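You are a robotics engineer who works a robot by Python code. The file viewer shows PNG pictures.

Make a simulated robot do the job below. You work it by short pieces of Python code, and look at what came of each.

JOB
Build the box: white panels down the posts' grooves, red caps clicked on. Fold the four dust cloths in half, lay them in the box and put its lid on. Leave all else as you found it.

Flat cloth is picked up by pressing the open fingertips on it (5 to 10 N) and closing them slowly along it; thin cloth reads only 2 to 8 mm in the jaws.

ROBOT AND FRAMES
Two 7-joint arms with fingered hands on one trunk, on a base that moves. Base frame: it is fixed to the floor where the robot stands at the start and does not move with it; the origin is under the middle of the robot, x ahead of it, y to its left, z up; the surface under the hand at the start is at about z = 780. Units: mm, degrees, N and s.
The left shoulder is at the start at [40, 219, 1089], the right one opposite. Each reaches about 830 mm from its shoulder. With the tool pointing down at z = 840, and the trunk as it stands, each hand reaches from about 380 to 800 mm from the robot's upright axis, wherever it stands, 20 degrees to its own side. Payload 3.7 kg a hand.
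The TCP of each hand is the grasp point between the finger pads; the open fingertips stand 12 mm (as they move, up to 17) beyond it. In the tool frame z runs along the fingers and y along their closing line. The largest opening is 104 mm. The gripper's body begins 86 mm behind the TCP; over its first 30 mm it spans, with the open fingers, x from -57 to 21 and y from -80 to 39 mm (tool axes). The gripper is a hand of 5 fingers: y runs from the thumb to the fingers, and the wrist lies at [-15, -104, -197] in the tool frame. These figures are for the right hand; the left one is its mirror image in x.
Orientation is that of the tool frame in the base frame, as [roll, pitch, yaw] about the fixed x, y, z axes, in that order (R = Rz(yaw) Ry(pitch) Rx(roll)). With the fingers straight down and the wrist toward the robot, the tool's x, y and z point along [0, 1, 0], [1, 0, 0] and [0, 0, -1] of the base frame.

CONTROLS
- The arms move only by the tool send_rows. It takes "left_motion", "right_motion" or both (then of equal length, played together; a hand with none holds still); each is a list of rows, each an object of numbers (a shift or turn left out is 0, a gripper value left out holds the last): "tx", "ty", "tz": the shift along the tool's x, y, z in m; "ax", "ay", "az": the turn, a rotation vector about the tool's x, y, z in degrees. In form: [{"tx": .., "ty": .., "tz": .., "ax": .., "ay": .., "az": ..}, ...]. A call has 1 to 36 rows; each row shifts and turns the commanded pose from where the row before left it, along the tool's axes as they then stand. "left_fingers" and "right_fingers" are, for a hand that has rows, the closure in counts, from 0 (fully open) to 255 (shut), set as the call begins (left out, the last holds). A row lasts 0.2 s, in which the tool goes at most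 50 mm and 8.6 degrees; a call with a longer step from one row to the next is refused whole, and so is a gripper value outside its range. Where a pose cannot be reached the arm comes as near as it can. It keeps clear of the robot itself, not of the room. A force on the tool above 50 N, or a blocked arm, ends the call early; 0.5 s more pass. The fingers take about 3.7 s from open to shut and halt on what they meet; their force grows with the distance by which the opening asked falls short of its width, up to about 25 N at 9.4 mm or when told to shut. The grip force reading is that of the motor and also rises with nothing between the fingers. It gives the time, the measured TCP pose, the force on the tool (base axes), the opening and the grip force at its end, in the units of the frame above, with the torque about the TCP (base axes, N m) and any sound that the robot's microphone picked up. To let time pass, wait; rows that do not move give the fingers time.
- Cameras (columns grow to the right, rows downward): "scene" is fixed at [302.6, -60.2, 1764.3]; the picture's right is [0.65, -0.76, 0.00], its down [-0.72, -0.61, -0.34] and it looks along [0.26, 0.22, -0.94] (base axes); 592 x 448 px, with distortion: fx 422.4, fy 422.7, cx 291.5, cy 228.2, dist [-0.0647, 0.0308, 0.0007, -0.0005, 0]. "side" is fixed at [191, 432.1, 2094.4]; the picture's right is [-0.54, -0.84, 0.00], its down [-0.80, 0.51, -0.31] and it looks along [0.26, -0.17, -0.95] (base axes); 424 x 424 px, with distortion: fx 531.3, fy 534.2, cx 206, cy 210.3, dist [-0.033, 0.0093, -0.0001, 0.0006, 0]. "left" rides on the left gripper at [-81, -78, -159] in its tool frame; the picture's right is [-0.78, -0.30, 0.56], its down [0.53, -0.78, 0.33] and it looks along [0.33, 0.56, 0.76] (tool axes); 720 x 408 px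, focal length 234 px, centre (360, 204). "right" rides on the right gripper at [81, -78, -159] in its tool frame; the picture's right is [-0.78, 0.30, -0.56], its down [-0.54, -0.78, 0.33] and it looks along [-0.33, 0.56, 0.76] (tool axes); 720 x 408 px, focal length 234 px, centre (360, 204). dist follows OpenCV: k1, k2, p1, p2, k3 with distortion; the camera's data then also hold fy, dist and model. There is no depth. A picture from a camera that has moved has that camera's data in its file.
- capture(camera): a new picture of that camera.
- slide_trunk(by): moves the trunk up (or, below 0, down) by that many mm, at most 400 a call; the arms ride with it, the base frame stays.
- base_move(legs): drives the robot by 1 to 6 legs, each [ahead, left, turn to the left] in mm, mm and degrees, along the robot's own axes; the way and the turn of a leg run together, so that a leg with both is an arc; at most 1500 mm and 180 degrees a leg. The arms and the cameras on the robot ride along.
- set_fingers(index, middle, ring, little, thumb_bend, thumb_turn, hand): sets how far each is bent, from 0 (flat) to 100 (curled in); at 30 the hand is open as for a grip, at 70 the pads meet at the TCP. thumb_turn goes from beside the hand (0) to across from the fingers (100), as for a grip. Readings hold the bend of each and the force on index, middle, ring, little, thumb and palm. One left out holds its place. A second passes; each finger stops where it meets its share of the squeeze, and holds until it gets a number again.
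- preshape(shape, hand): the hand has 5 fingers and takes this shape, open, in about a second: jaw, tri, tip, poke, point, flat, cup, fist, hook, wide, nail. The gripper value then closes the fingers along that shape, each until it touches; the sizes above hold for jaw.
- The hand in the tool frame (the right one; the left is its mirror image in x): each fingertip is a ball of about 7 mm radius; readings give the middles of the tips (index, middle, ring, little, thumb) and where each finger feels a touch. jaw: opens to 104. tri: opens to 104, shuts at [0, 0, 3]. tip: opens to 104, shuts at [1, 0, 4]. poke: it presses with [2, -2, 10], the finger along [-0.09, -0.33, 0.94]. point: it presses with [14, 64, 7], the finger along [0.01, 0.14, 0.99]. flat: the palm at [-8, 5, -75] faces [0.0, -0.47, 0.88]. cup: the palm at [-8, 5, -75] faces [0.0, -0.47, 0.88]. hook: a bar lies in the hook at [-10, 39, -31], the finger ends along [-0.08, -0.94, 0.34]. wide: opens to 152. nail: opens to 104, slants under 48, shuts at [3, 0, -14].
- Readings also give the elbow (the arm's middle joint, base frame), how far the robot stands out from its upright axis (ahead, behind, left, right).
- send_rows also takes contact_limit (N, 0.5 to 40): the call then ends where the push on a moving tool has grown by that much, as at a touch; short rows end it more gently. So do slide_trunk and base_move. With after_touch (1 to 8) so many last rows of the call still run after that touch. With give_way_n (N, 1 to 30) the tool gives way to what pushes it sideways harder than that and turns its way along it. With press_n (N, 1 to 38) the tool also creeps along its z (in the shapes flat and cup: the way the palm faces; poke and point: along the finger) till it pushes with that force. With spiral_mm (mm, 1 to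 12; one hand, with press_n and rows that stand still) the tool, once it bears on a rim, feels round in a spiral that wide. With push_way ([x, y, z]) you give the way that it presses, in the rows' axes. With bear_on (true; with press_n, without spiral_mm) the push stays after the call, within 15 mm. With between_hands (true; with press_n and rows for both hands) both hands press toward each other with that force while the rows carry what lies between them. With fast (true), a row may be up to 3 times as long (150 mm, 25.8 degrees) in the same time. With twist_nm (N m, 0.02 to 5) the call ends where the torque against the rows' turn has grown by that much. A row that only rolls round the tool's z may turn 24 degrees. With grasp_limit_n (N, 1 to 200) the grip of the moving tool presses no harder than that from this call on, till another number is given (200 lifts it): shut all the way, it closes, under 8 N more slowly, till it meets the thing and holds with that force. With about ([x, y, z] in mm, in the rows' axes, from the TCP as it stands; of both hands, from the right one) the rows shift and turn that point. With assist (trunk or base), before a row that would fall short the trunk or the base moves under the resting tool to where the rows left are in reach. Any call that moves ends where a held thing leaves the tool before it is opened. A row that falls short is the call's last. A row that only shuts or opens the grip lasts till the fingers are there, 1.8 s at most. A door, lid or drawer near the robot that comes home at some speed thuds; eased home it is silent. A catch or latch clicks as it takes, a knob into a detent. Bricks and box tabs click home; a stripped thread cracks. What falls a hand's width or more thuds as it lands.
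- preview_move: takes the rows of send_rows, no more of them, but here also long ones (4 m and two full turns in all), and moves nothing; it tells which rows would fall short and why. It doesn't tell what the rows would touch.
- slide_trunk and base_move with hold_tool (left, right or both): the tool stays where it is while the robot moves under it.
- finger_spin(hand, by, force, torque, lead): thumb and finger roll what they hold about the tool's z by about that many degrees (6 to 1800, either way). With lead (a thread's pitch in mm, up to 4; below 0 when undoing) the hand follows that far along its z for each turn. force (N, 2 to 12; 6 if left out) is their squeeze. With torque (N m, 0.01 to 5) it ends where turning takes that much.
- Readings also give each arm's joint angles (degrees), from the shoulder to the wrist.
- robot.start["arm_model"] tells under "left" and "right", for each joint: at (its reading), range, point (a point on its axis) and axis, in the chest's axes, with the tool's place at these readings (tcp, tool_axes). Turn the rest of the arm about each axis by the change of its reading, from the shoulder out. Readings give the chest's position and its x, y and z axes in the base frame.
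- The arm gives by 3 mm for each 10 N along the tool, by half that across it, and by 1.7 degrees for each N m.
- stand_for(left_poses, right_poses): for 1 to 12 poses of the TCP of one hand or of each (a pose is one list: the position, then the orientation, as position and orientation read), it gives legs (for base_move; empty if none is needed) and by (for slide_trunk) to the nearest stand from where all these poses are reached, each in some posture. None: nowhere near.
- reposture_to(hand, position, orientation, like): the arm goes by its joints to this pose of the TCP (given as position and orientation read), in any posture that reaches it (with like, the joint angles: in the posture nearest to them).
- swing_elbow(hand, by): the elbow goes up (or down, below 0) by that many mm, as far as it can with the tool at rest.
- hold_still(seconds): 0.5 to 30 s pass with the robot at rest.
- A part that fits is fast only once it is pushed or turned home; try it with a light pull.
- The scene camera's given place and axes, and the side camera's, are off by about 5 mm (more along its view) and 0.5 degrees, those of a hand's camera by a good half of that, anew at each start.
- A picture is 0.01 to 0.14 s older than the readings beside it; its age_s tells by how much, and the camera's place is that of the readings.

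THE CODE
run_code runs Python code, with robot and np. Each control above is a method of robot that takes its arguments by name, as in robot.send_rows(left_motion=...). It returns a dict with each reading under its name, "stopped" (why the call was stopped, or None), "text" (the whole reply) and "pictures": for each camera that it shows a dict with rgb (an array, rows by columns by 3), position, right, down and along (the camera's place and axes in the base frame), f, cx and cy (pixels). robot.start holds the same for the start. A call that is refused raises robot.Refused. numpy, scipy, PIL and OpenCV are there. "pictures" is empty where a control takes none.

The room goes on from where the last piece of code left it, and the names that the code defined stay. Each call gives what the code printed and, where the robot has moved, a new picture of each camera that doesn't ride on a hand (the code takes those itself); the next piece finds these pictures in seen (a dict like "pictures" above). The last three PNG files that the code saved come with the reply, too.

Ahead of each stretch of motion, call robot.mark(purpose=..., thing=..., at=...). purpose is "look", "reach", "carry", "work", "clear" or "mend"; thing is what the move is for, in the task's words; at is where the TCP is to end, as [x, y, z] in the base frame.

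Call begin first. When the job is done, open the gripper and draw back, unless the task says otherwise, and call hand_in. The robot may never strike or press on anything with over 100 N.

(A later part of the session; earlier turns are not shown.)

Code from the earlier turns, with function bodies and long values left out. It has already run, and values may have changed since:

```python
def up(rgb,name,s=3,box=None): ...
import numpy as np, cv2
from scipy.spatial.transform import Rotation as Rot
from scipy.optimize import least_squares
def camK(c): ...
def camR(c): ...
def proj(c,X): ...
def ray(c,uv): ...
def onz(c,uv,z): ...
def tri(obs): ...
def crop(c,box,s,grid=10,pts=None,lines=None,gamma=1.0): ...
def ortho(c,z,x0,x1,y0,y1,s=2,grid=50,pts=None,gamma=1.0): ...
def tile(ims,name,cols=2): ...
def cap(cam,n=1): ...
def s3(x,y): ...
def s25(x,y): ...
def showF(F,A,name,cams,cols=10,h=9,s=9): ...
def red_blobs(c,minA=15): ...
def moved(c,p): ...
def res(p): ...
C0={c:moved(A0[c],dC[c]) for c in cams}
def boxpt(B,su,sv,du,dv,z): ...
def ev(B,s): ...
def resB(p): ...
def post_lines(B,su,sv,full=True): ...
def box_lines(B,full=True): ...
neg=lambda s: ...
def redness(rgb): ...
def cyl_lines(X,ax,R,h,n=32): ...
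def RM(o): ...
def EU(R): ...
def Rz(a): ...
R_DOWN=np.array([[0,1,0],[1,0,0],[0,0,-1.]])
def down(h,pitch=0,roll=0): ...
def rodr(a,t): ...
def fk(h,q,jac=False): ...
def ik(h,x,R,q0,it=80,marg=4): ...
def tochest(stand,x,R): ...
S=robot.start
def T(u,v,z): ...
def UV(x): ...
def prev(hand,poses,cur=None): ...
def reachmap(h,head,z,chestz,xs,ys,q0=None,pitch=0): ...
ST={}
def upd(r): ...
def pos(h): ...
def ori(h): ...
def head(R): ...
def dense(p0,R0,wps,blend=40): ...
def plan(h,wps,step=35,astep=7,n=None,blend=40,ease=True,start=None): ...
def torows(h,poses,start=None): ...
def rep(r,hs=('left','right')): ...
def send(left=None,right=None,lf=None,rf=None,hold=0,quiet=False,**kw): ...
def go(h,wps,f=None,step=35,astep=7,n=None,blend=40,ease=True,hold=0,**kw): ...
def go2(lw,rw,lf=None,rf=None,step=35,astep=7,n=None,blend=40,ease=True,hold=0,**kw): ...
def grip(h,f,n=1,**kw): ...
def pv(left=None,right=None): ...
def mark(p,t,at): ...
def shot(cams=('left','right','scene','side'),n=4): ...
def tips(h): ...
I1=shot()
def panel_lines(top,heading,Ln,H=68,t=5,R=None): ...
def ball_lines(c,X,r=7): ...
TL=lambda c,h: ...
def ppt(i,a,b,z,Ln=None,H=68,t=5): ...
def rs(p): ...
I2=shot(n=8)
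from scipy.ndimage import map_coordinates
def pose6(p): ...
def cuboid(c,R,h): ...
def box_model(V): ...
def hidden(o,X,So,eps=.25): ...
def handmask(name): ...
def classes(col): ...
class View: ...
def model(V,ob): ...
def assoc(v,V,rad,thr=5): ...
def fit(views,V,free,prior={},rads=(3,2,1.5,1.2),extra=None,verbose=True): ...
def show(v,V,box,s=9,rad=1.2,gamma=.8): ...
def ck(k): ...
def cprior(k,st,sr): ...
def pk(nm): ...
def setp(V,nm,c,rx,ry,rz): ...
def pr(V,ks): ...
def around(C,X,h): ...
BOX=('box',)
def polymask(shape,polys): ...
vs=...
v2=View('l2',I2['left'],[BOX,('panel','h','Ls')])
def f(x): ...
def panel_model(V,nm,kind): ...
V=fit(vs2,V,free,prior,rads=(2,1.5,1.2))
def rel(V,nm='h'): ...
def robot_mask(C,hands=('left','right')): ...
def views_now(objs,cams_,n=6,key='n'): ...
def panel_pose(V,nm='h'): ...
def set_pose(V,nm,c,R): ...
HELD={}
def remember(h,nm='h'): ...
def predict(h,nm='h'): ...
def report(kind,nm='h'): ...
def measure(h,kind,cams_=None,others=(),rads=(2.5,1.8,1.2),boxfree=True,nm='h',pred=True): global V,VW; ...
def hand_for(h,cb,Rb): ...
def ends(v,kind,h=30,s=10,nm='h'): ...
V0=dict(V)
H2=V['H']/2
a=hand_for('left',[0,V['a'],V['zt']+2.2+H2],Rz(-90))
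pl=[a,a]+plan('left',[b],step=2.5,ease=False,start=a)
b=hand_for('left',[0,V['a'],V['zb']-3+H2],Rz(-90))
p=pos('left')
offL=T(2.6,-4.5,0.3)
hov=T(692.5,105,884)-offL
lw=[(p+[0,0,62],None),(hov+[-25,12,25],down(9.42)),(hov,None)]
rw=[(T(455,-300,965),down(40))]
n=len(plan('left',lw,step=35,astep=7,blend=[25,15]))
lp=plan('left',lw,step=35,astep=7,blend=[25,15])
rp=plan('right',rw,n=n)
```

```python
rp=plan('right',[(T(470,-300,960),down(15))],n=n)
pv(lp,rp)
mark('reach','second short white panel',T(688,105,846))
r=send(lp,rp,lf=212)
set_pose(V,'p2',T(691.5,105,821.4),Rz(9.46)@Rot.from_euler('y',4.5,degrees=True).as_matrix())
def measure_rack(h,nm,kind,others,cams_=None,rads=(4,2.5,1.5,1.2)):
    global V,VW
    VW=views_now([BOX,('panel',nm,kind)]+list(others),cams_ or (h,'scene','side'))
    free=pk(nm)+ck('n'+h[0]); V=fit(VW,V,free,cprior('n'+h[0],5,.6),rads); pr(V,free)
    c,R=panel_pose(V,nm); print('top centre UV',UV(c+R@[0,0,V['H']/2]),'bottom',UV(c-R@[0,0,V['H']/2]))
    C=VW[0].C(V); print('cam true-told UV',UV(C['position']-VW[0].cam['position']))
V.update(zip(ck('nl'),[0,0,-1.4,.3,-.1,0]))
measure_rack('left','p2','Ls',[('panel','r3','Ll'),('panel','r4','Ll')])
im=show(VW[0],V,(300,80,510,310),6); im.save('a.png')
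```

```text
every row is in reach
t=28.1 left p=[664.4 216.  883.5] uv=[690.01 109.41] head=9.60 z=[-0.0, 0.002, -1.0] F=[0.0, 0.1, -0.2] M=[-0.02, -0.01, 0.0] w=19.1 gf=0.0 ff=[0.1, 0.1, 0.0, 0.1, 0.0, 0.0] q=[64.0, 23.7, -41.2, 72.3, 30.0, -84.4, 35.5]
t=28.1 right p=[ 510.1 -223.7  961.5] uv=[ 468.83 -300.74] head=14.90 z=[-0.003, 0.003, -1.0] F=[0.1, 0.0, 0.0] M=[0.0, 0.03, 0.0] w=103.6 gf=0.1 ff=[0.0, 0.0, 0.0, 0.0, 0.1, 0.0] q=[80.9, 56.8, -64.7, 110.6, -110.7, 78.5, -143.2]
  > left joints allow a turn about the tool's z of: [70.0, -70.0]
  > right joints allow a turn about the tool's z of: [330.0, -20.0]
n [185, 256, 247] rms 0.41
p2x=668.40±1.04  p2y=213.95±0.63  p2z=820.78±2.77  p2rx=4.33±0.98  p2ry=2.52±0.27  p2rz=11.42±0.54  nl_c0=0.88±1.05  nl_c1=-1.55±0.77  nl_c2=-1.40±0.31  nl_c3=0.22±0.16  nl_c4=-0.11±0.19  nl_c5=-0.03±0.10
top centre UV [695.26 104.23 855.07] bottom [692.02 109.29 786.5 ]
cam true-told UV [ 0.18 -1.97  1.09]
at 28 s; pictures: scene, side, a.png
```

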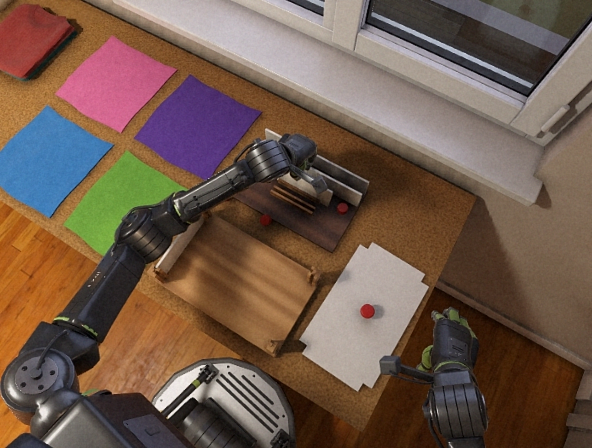

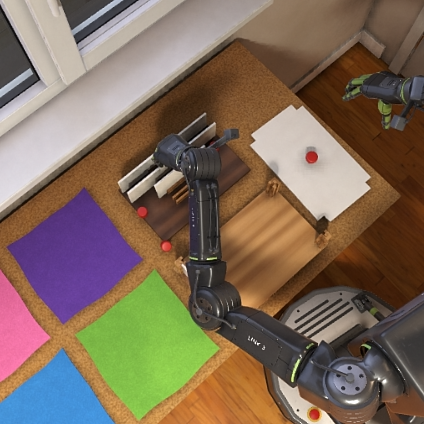

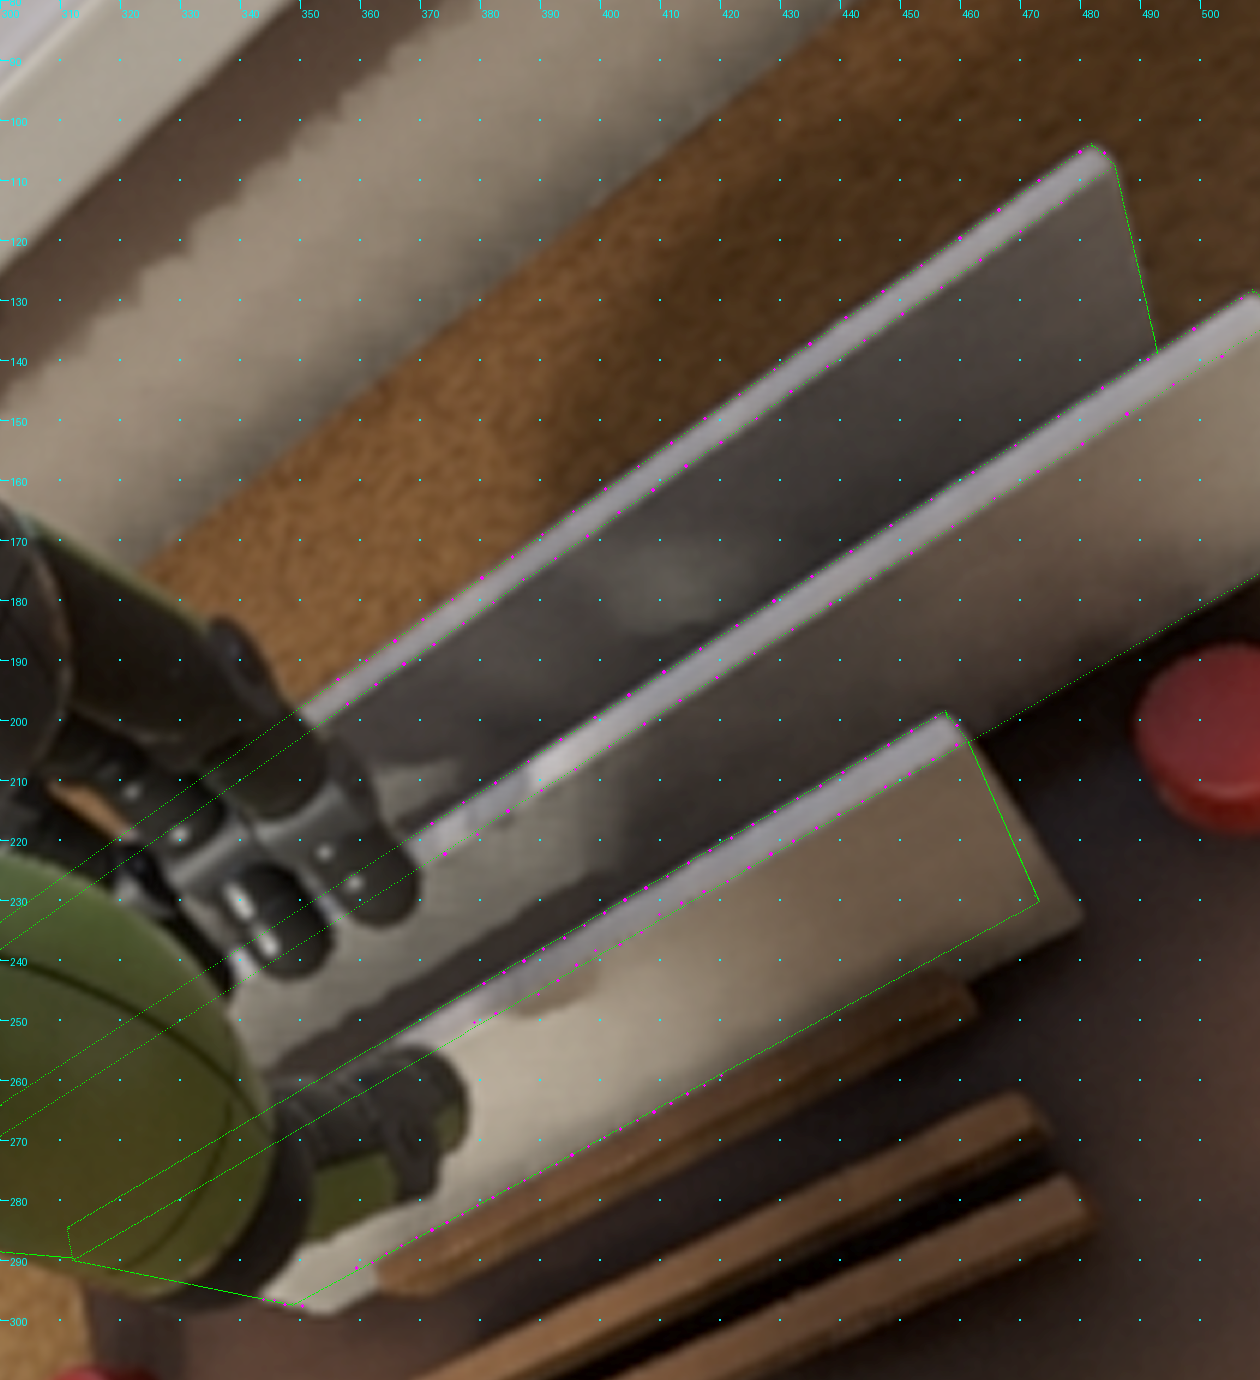

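```python
def cam_in_tool(C,p,R): return R.T@(C['position']-p), R.T@camR(C).T
rawL=cap('left'); a0,Q0=cam_in_tool(rawL,pos('left'),ori('left')); print(a0,Q0)
rawR=cap('right'); a0r,Q0r=cam_in_tool(rawR,pos('right'),ori('right')); print(a0r)
cal=[]
C2=v2.C(V0); cal.append((C2,I2['left']['tcp'],I2['left']['R']))
cal.append((vs[4].C(V0),I1['left']['tcp'],I1['left']['R']))
cal.append((vs[2].C(V0),np.array(S['left_position']),RM(S['left_orientation'])))
cal.append((VW[0].C(V),pos('left'),ori('left')))
for C,p,R in cal:
    a,Q=cam_in_tool(C,p,R); print(a-a0,np.degrees(Rot.from_matrix(Q@Q0.T).as_rotvec()))
def toolcam(m,a0=a0,Q0=Q0):
    Q=Rot.from_rotvec(np.radians(m[3:])).as_matrix()@Q0
    return dict(position=a0+m[:3],right=Q[:,0],down=Q[:,1],along=Q[:,2],f=234.,cx=360.,cy=204.)
tipobs=[(I1['left']['tips'][0],(361.3,224)),(I1['left']['tips'][1],(347,233.3)),(np.array(ST['left_fingertips'][0]),(363.3,227.3)),(np.array(ST['left_fingertips'][1]),(348.6,236)),(np.array(S['left_fingertips'][0]),(348.5,189.5))]
cp,Rp=panel_pose(V0); cpc=camR(C2)@(cp-C2['position']); Rpc=camR(C2)@Rp
def f(m):
    tc=toolcam(m);Q=camR(tc).T;c=tc['position']+Q@cpc;nrm=(Q@Rpc)[:,0]; r=[]
    for X,uv in tipobs: r+=list((proj(tc,X)-uv)/.8)
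    r.append(((np.array([2.5,.75,3.5])-c)@nrm)/.4)
    for C,p,R in cal:
        a,Qc=cam_in_tool(C,p,R); r+=list((a-tc['position'])/3)+list(np.degrees(Rot.from_matrix(Qc@Q.T).as_rotvec())/.35)
    return np.r_[r,m[:3]/3,m[3:]/.35]
s=least_squares(f,np.zeros(6)); mountL=s.x; print(mountL,s.fun[:11])
MOUNT={'left':toolcam(mountL)}
def true_tcp(h,C):
    tc=MOUNT[h]; R=camR(C).T@camR(tc); return C['position']-R@tc['position'],R
for C,p,R in cal:
    pt,Rt=true_tcp('left',C); print('true-told UV',UV(pt-p),np.degrees(Rot.from_matrix(Rt@R.T).as_rotvec()))
tile([crop(C0['left'],(325,170,375,220),10,gamma=.6),crop(VW[0].cam,(330,205,380,255),10,gamma=.6)],'a.png')
```

```text
[ -81.16  -77.97 -158.64] [[-0.78  0.53  0.33]
 [-0.29 -0.78  0.56]
 [ 0.56  0.33  0.76]]
[  81.25  -78.36 -160.68]
[-1.37 -3.36 -2.16] [0.   0.17 0.28]
[-4.66 -3.62 -3.65] [-0.21 -0.2   0.42]
[-2.87 -3.35 -2.31] [-0.04 -0.35  0.47]
[-5.65 -3.34 -4.25] [-0.28 -0.17  0.3 ]
[-1.83 -4.92 -2.03  0.   -0.07  0.23] [ 0.29 -0.2  -0.12 -0.33 -0.19  0.24 -0.53  0.09  0.48  0.91 -0.25]
true-told UV [ 1.06 -1.64  0.48] [ 0.04 -0.24 -0.05]
true-told UV [ 2.2  -3.48  1.72] [-0.1  -0.23 -0.19]
true-told UV [ 1.69 -2.46 -0.08] [-0.28 -0.05 -0.24]
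true-told UV [ 2.53 -4.18  2.49] [-0.05 -0.3  -0.07]
at 28 s; pictures: a.png
```

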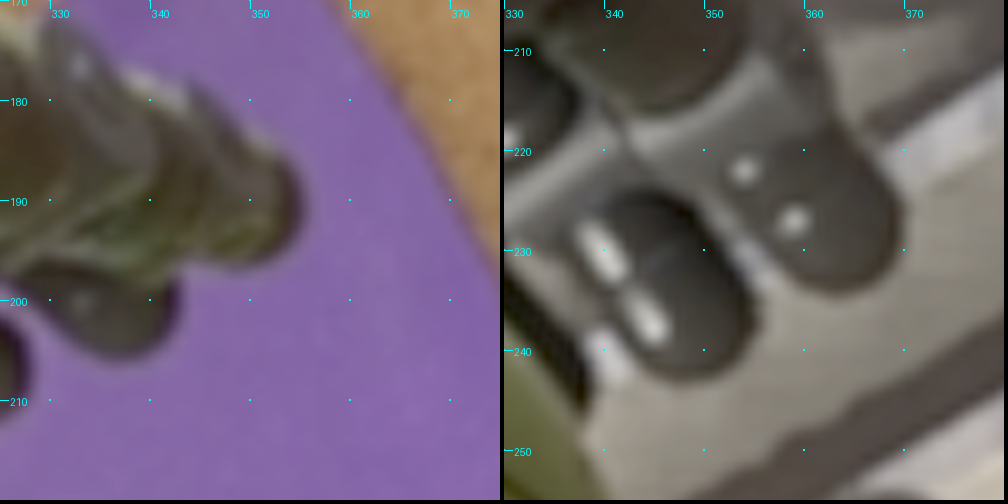

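```python
offL=T(2.5,-4.2,2.0)
w=[(T(693.3,103.5,853)-offL,down(9.5)),(T(688.8,103.5,845)-offL,None)]
r=go('left',w,step=4.5,blend=2,ease=False,contact_limit=2.5)
print(ST['left_fingertips'])
if not r['stopped']:
    r=upd(robot.set_fingers(index=80,middle=80,thumb_bend=80,hand='left')); rep(r,('left',)); print(ST['left_fingertips'],ST['left_bend'])
I=shot(('left',)); crop(I['left'],(270,110,510,310),5,gamma=.7).save('a.png')
```

```text
STOPPED: stopped in row 8 (left hand): the force on the tool changed by as much as was asked; the commanded pose now lies on the row's line, as far along as the tool got
t=30.3 left p=[666.2 214.7 858. ] uv=[691.58 107.84] head=9.60 z=[0.001, 0.002, -1.0] F=[0.1, -0.1, 1.1] M=[0.04, 0.01, 0.01] w=19.1 gf=0.0 ff=[0.0, 0.8, 0.0, 0.0, 0.1, 0.1] q=[61.6, 23.4, -41.6, 71.4, 28.7, -81.4, 36.0]
  > left_touch: [-, [10.7, 31.7, 2.6], -, -, -]
  > left joints allow a turn about the tool's z of: [70.0, -70.0]
  > stopped in row 8 (left hand): the force on the tool changed by as much as was asked; the commanded pose now lies on the row's line, as far along as the tool got
[[-5.9, 15.1, 4.6], [10.8, 15.8, 2.6], [26.6, 15.6, 0.3], [42.3, 18.2, -11.7], [-1.0, -16.2, 1.9]]
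at 30 s; pictures: scene, side, a.png
```

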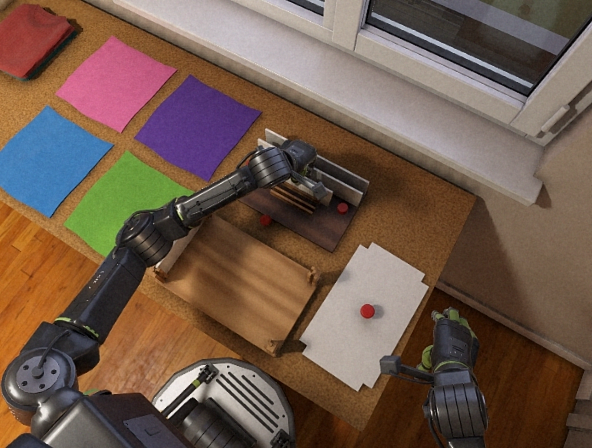

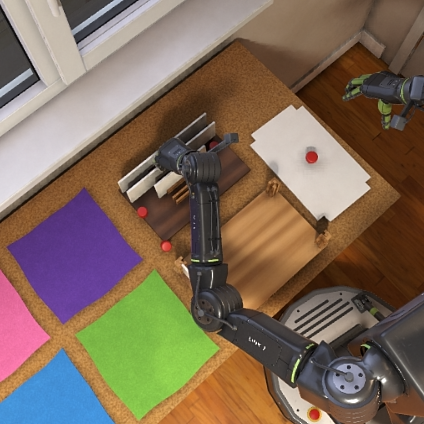

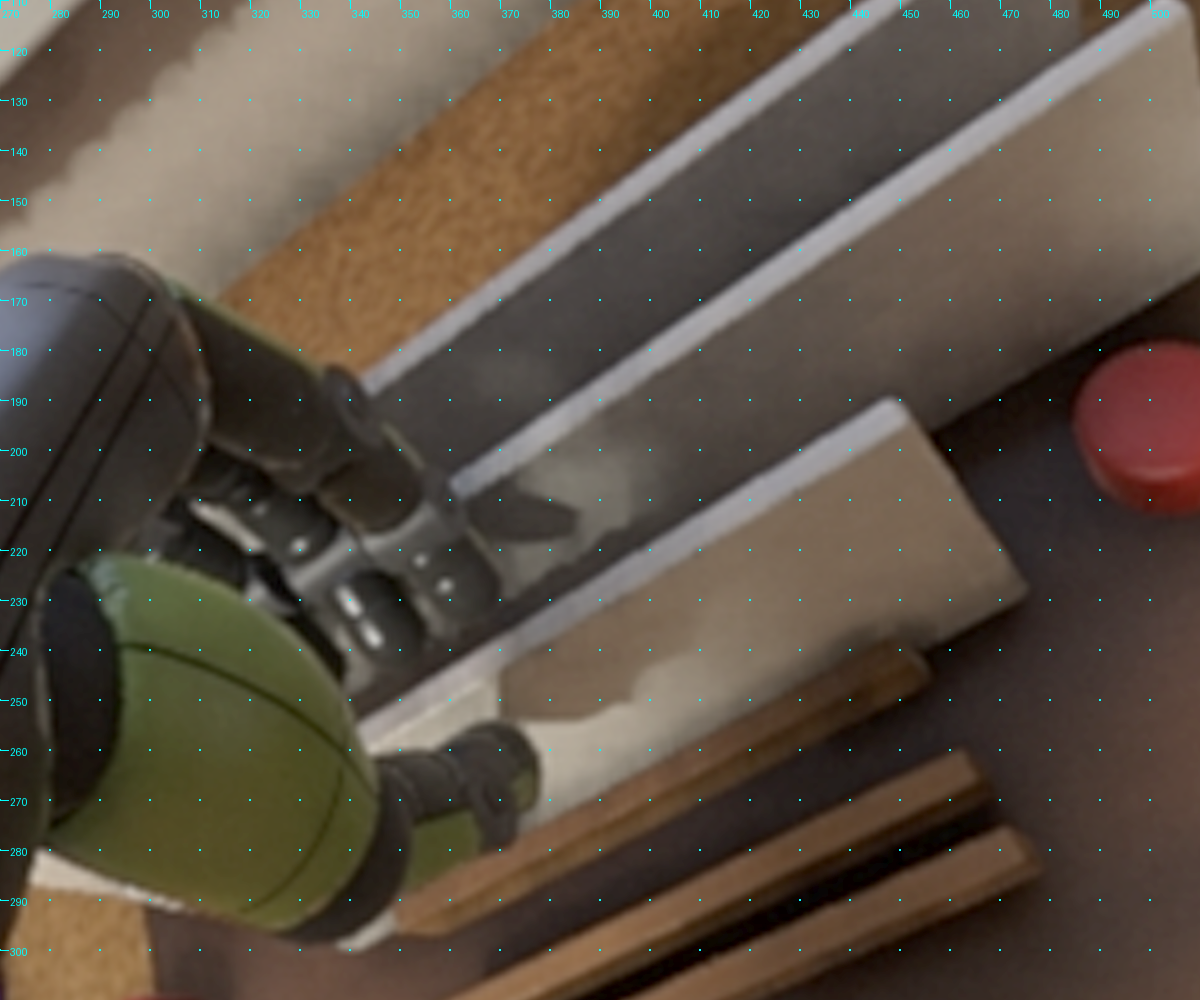

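```python
offL=T(2.4,-4.2,1.0)
w=[(T(688.5,103.5,857.3)-offL,down(9.5)),(T(685,103.5,855.2)-offL,None),(T(682.8,103.5,852)-offL,None),(T(682.5,103.5,845)-offL,None)]
r=go('left',w,step=3,blend=1.5,ease=False,contact_limit=3.5)
print(ST['left_fingertips'])
I=shot(('left',)); crop(I['left'],(270,110,510,310),5,gamma=.7).save('a.png')
```

```text
STOPPED: stopped in row 4 (left hand): the force on the tool changed by as much as was asked; the commanded pose now lies on the row's line, as far along as the tool got
t=31.6 left p=[659.7 213.3 857.7] uv=[684.95 107.47] head=9.20 z=[0.003, 0.001, -1.0] F=[0.0, 0.4, 1.5] M=[0.03, -0.04, 0.01] w=18.8 gf=0.0 ff=[0.1, 1.6, 0.0, 0.0, 0.0, 0.0] q=[60.6, 24.1, -41.3, 73.7, 28.8, -82.1, 36.4]
  > left_touch: [-, [10.8, 32.1, 2.3], -, -, -]
  > left joints allow a turn about the tool's z of: [80.0, -70.0]
  > stopped in row 4 (left hand): the force on the tool changed by as much as was asked; the commanded pose now lies on the row's line, as far along as the tool got
[[-5.9, 15.1, 4.6], [11.1, 16.7, 4.1], [26.6, 15.6, 0.3], [42.3, 18.2, -11.7], [-1.0, -16.2, 1.9]]
at 32 s; pictures: scene, side, a.png
```

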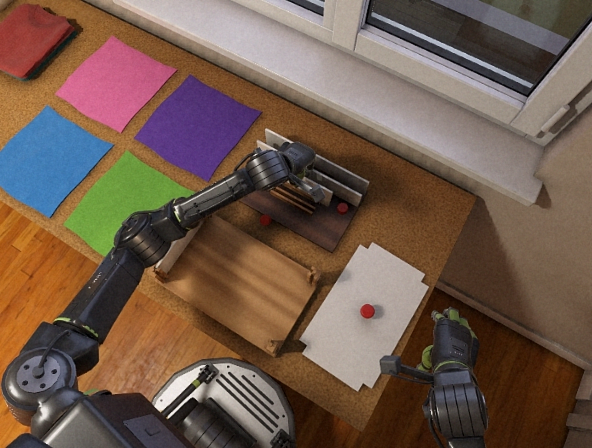

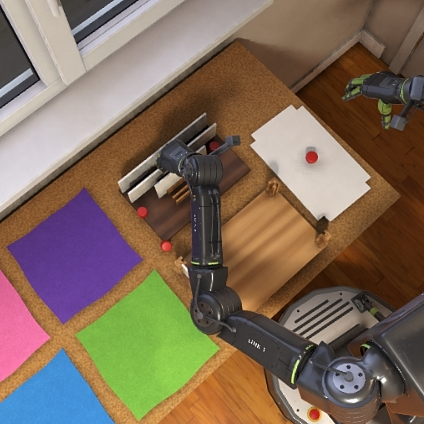

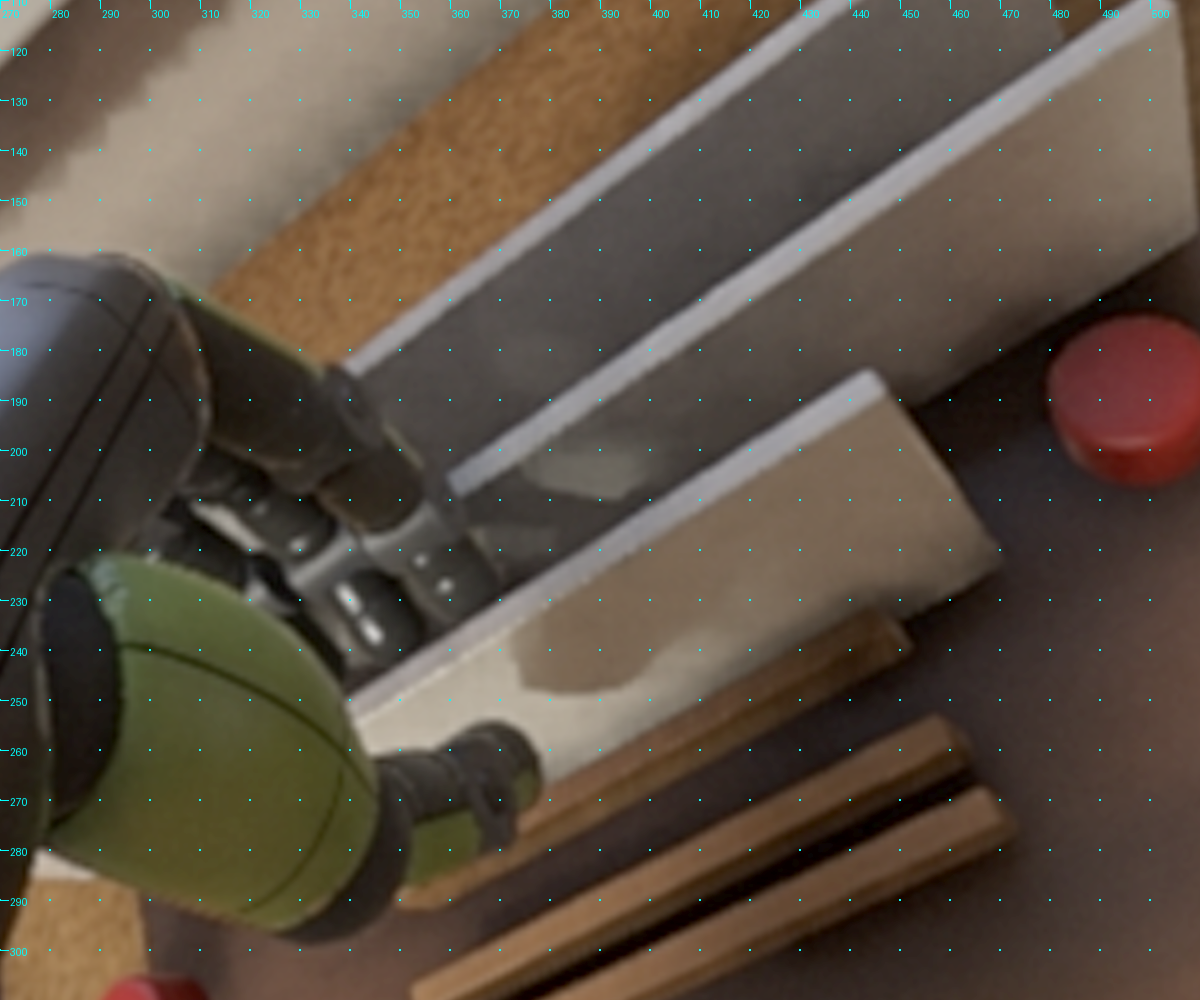

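```python
w=[(T(683,103.5,860)-offL,down(9.5)),(T(676.8,103.5,858.5)-offL,None),(T(676.3,103.5,847)-offL,None),(T(686,103.5,845.5)-offL,None)]
r=go('left',w,step=3.5,blend=1.5,ease=False,contact_limit=4)
print(ST['left_fingertips'])
I=shot(('left',)); crop(I['left'],(270,110,510,310),5,gamma=.7).save('a.png')
```

```text
t=34.5 left p=[658.6 214.  843. ] uv=[683.97 108.34] head=9.70 z=[-0.003, -0.006, -1.0] F=[-0.7, -0.4, 0.8] M=[0.05, -0.04, 0.03] w=18.8 gf=0.1 ff=[0.0, 1.1, 0.0, 0.1, 0.0, 0.0] q=[59.2, 24.0, -41.3, 73.3, 28.3, -81.0, 36.9]
  > left_touch: [-, [10.9, 42.1, -10.5], -, -, -]
  > left joints allow a turn about the tool's z of: [80.0, -70.0]
[[-5.9, 15.1, 4.6], [11.1, 16.7, 4.1], [26.6, 15.6, 0.3], [42.3, 18.2, -11.7], [-1.0, -16.2, 1.9]]
at 34 s; pictures: scene, side, a.png
```

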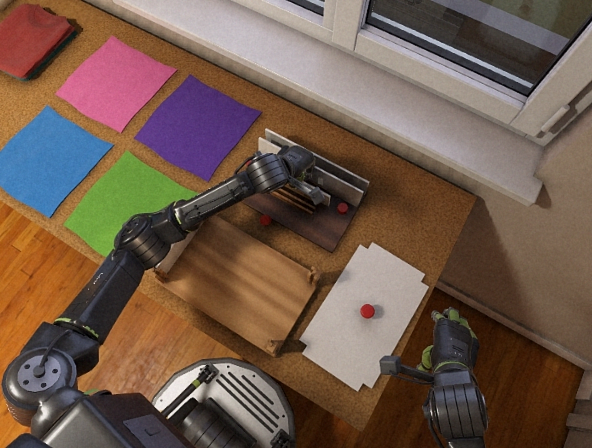

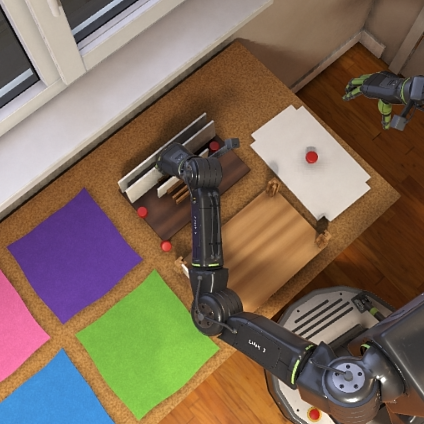

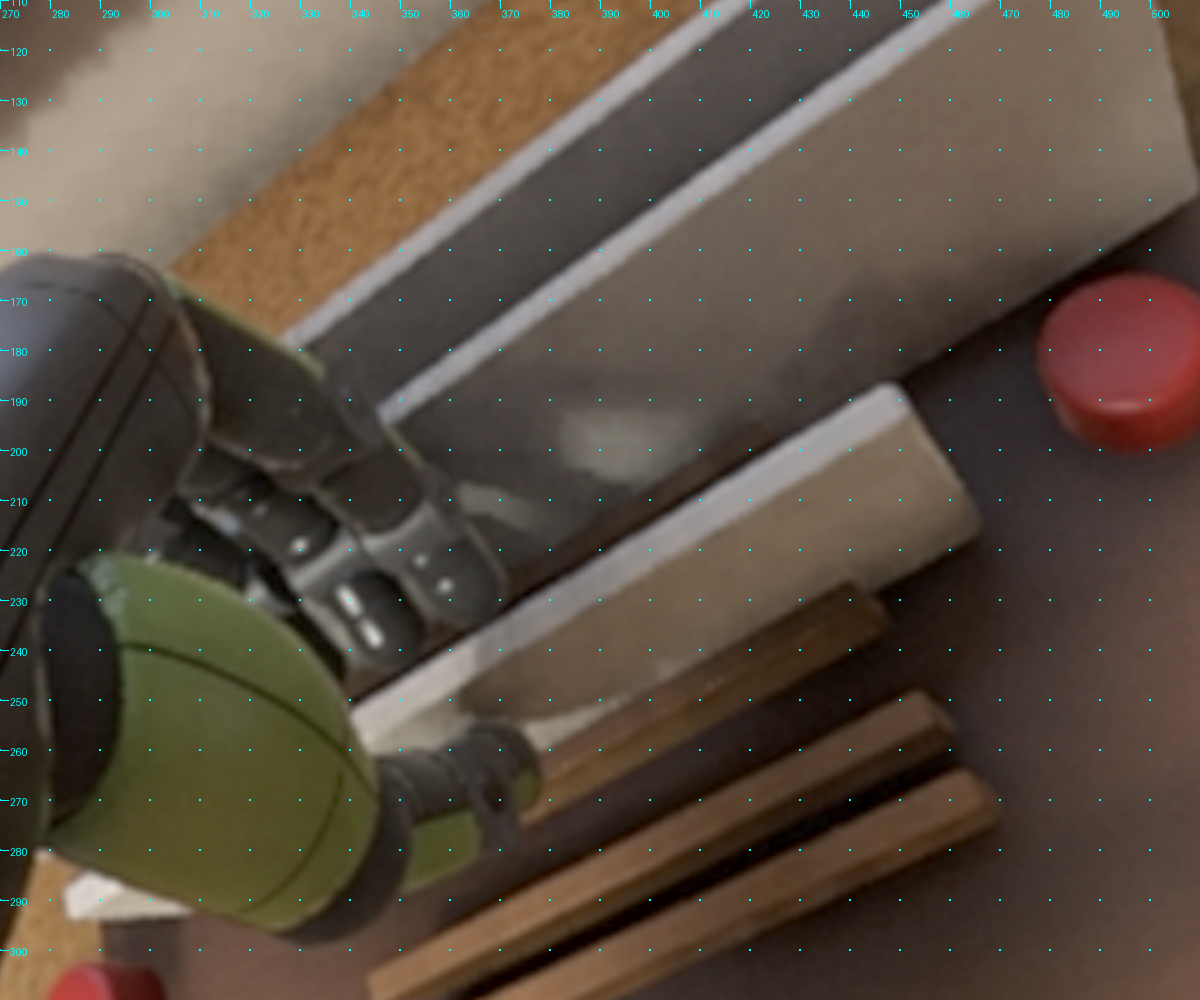

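```python
r=upd(robot.set_fingers(index=80,middle=80,thumb_bend=80,hand='left')); rep(r,('left',)); print(ST['left_fingertips'],ST['left_bend'])
I=shot(('left',)); crop(I['left'],(270,110,510,310),5,gamma=.7).save('a.png')
p=pos('left'); tg=T(412.67,112.83-152.2,935)-T(2,-3,0)
w=[(np.r_[p[:2],948],None),(tg+[0,0,10],down(-81)),(tg,None)]
pl=plan('left',[(p+[0,0,22],None)],step=6,ease=False)
pl+=plan('left',w,step=30,astep=6.5,blend=[22,12],start=pl[-1])
print(len(pl)); pv(pl); pv(pl+[(tg-[0,0,90],down(-81))])
```

```text
t=35.6 left p=[659.1 214.2 842.9] uv=[684.49 108.46] head=9.60 z=[-0.004, -0.006, -1.0] F=[0.1, -0.4, -0.1] M=[-0.01, -0.06, -0.04] w=0.7 gf=19.6 ff=[12.7, 7.2, 0.0, 0.1, 19.7, 0.0] q=[59.2, 24.0, -41.2, 73.2, 28.3, -80.9, 36.8]
  > left_mean force: [-0.29, -0.17, 0.26]
  > left_touch: [[-6.9, 6.3, 2.5], [10.9, 6.6, 0.8], -, -, [-1.5, 2.4, 1.3]]
  > right_mean force: [-0.09, -0.13, -0.01]
[[-7.0, 11.5, 2.3], [11.0, 12.1, 2.0], [26.6, 15.6, 0.3], [42.3, 18.2, -11.7], [-2.5, -3.5, 0.1]] [69.0, 68.0, 63.0, 63.0, 69.0, 100.0]
23
every row is in reach
every row is in reach
at 36 s; pictures: scene, side, a.png
```

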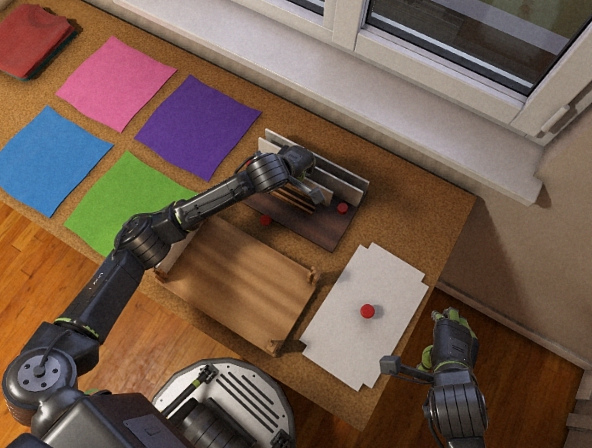

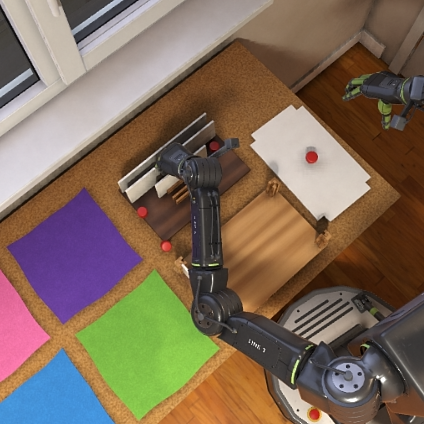

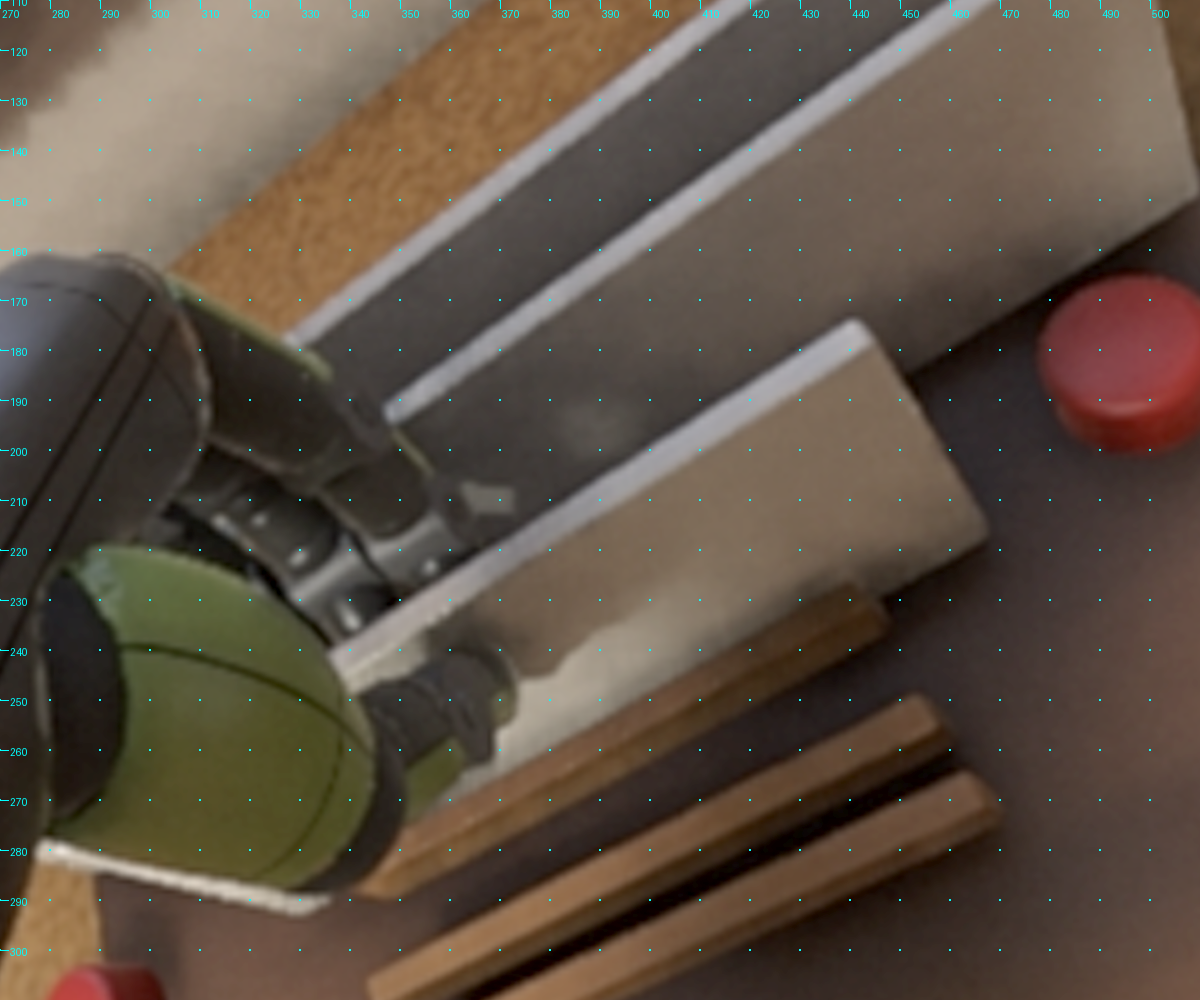

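```python
def auto_panel(h,kind,nm='h',others=(),cams_=None):
    """robust start: search lean / yaw about the pinch, then fit"""
    global V,VW
    VW=views_now([BOX,('panel',nm,kind)]+list(others),cams_ or (h,'scene','side'))
    v=VW[0]; key=v.camkey
    # camera first, from the box only
    vb=View(v.key,v.cam,[BOX,('panel',nm,kind,'occ')]+list(others),v.mask,key)
    V=fit([vb],V,ck(key),cprior(key,5,.6),(5,3,2,1.2),verbose=True)
    pt,Rt=true_tcp(h,v.C(V)); print('true-told',UV(pt-pos(h)))
    a,Q=HELD0[h]; best=[]
    C=v.C(V); g=cv2.GaussianBlur(v.img,(0,0),1.0); wh=(classes(g)[0]).astype(np.float32)
    gx=cv2.Sobel(g,cv2.CV_32F,1,0);gy=cv2.Sobel(g,cv2.CV_32F,0,1);mag=np.minimum(np.sqrt((gx**2+gy**2).sum(2)),250); mag=cv2.GaussianBlur(mag*(cv2.dilate(wh,np.ones((3,3)))),(0,0),1.0)
    def sc(x):
        D=Rot.from_rotvec(np.radians(x[3:])).as_matrix(); pv_=np.array([0,a[1],3.])
        c=pt+Rt@(pv_+D@(a-pv_)+x[:3]);R=Rt@D@Q
        E,So=cuboid(c,R,[V['t']/2,V[kind]/2,V['H']/2]);f=np.linspace(.03,.97,25);X=(E[:,0,None]+f[None,:,None]*(E[:,1]-E[:,0])[:,None]);Lw=np.sqrt(np.linalg.norm(E[:,1]-E[:,0],axis=1)).repeat(25);X=X.reshape(-1,3)
        p=proj(C,X);ok=(p[:,0]>1)&(p[:,0]<718)&(p[:,1]>1)&(p[:,1]<406)&~hidden(C['position'],X,So)
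        ok[ok]=v.mask[p[ok,1].astype(int),p[ok,0].astype(int)]==0
        return -(map_coordinates(mag,[p[ok,1],p[ok,0]],order=1)*Lw[ok]).sum()/max(Lw[ok].sum(),1),c,R
    from scipy.optimize import differential_evolution
    s=differential_evolution(lambda x:sc(x)[0],[(-4,4),(-2,2),(-4,4),(-8,8),(-3,3),(-5,5)],seed=1,maxiter=60,popsize=12,tol=1e-3,polish=False)
    print('search',s.x,s.fun); _,c,R=sc(s.x); set_pose(V,nm,c,R)
    free=pk(nm)+['cx','cy','th']+ck(key)
    V=fit(VW,V,free,cprior(key,5,.6),(2.5,1.8,1.2)); remember(h,nm); pr(V,free); report(kind,nm)
HELD0={'left':(np.array([-1.,3.8,22.7]),R_DOWN.T)}
mark('carry','second short white panel',tg-[0,0,84])
r=send(pl)
c=pos('left')+ori('left')@HELD0['left'][0]; set_pose(V,'h',c+T(2,-3,0),ori('left')@HELD0['left'][1])
WL=('panel','wl','Ls')
auto_panel('left','Ls',others=[WL])
up(VW[0].cam['rgb'],'left.png',2); tile(ends(VW[0],'Ls',40,9)+[show(v,V,around(v.C(V),panel_pose(V)[0],55),6.5) for v in VW[1:]],'a.png')
```

```text
t=40.6 left p=[410.3  28.1 935.8] uv=[409.64 -36.43] head=-81.10 z=[-0.006, 0.004, -1.0] F=[0.3, 0.0, -0.3] M=[0.0, 0.04, -0.02] w=0.7 gf=19.2 ff=[13.4, 5.9, 0.0, 0.0, 19.3, 0.0] q=[57.7, 22.4, -38.7, 110.7, 77.5, -96.5, -11.1]
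  > left_touch: [[-5.7, 9.1, 2.4], [11.0, 6.8, 0.8], -, -, [-2.1, 2.2, 0.9]]
  > left joints allow a turn about the tool's z of: [160.0, -200.0]
n [130] rms 0.79
true-told [-6.55 -3.02  2.98]
search [ 1.39 -0.34 -0.64  8.    2.51 -5.  ] -177.78326944412464
n [218, 135, 152] rms 0.64
hx=406.78±0.43  hy=23.77±0.18  hz=914.02±0.45  hrx=4.76±0.31  hry=9.54±0.17  hrz=-74.97±0.17  cx=389.96±0.12  cy=176.19±0.17  th=9.00±0.06  nl_c0=0.27±1.32  nl_c1=-5.39±0.77  nl_c2=-3.00±0.49  nl_c3=-0.43±0.15  nl_c4=0.26±0.22  nl_c5=1.09±0.09
  end 1 bottom [  77.79 -139.63  887.02] top [  73.31 -151.54  954.66]
  end -1 bottom [ -87.78 -154.82  873.37] top [ -92.26 -166.72  941.02]
  centre [  -7.24 -153.18  914.02] rx,ry,rz [  4.76   9.54 -83.97]  a=152.22 b=89.60 zt=865.16 zb=794.32
at 41 s; pictures: scene, side, left.png, a.png
```

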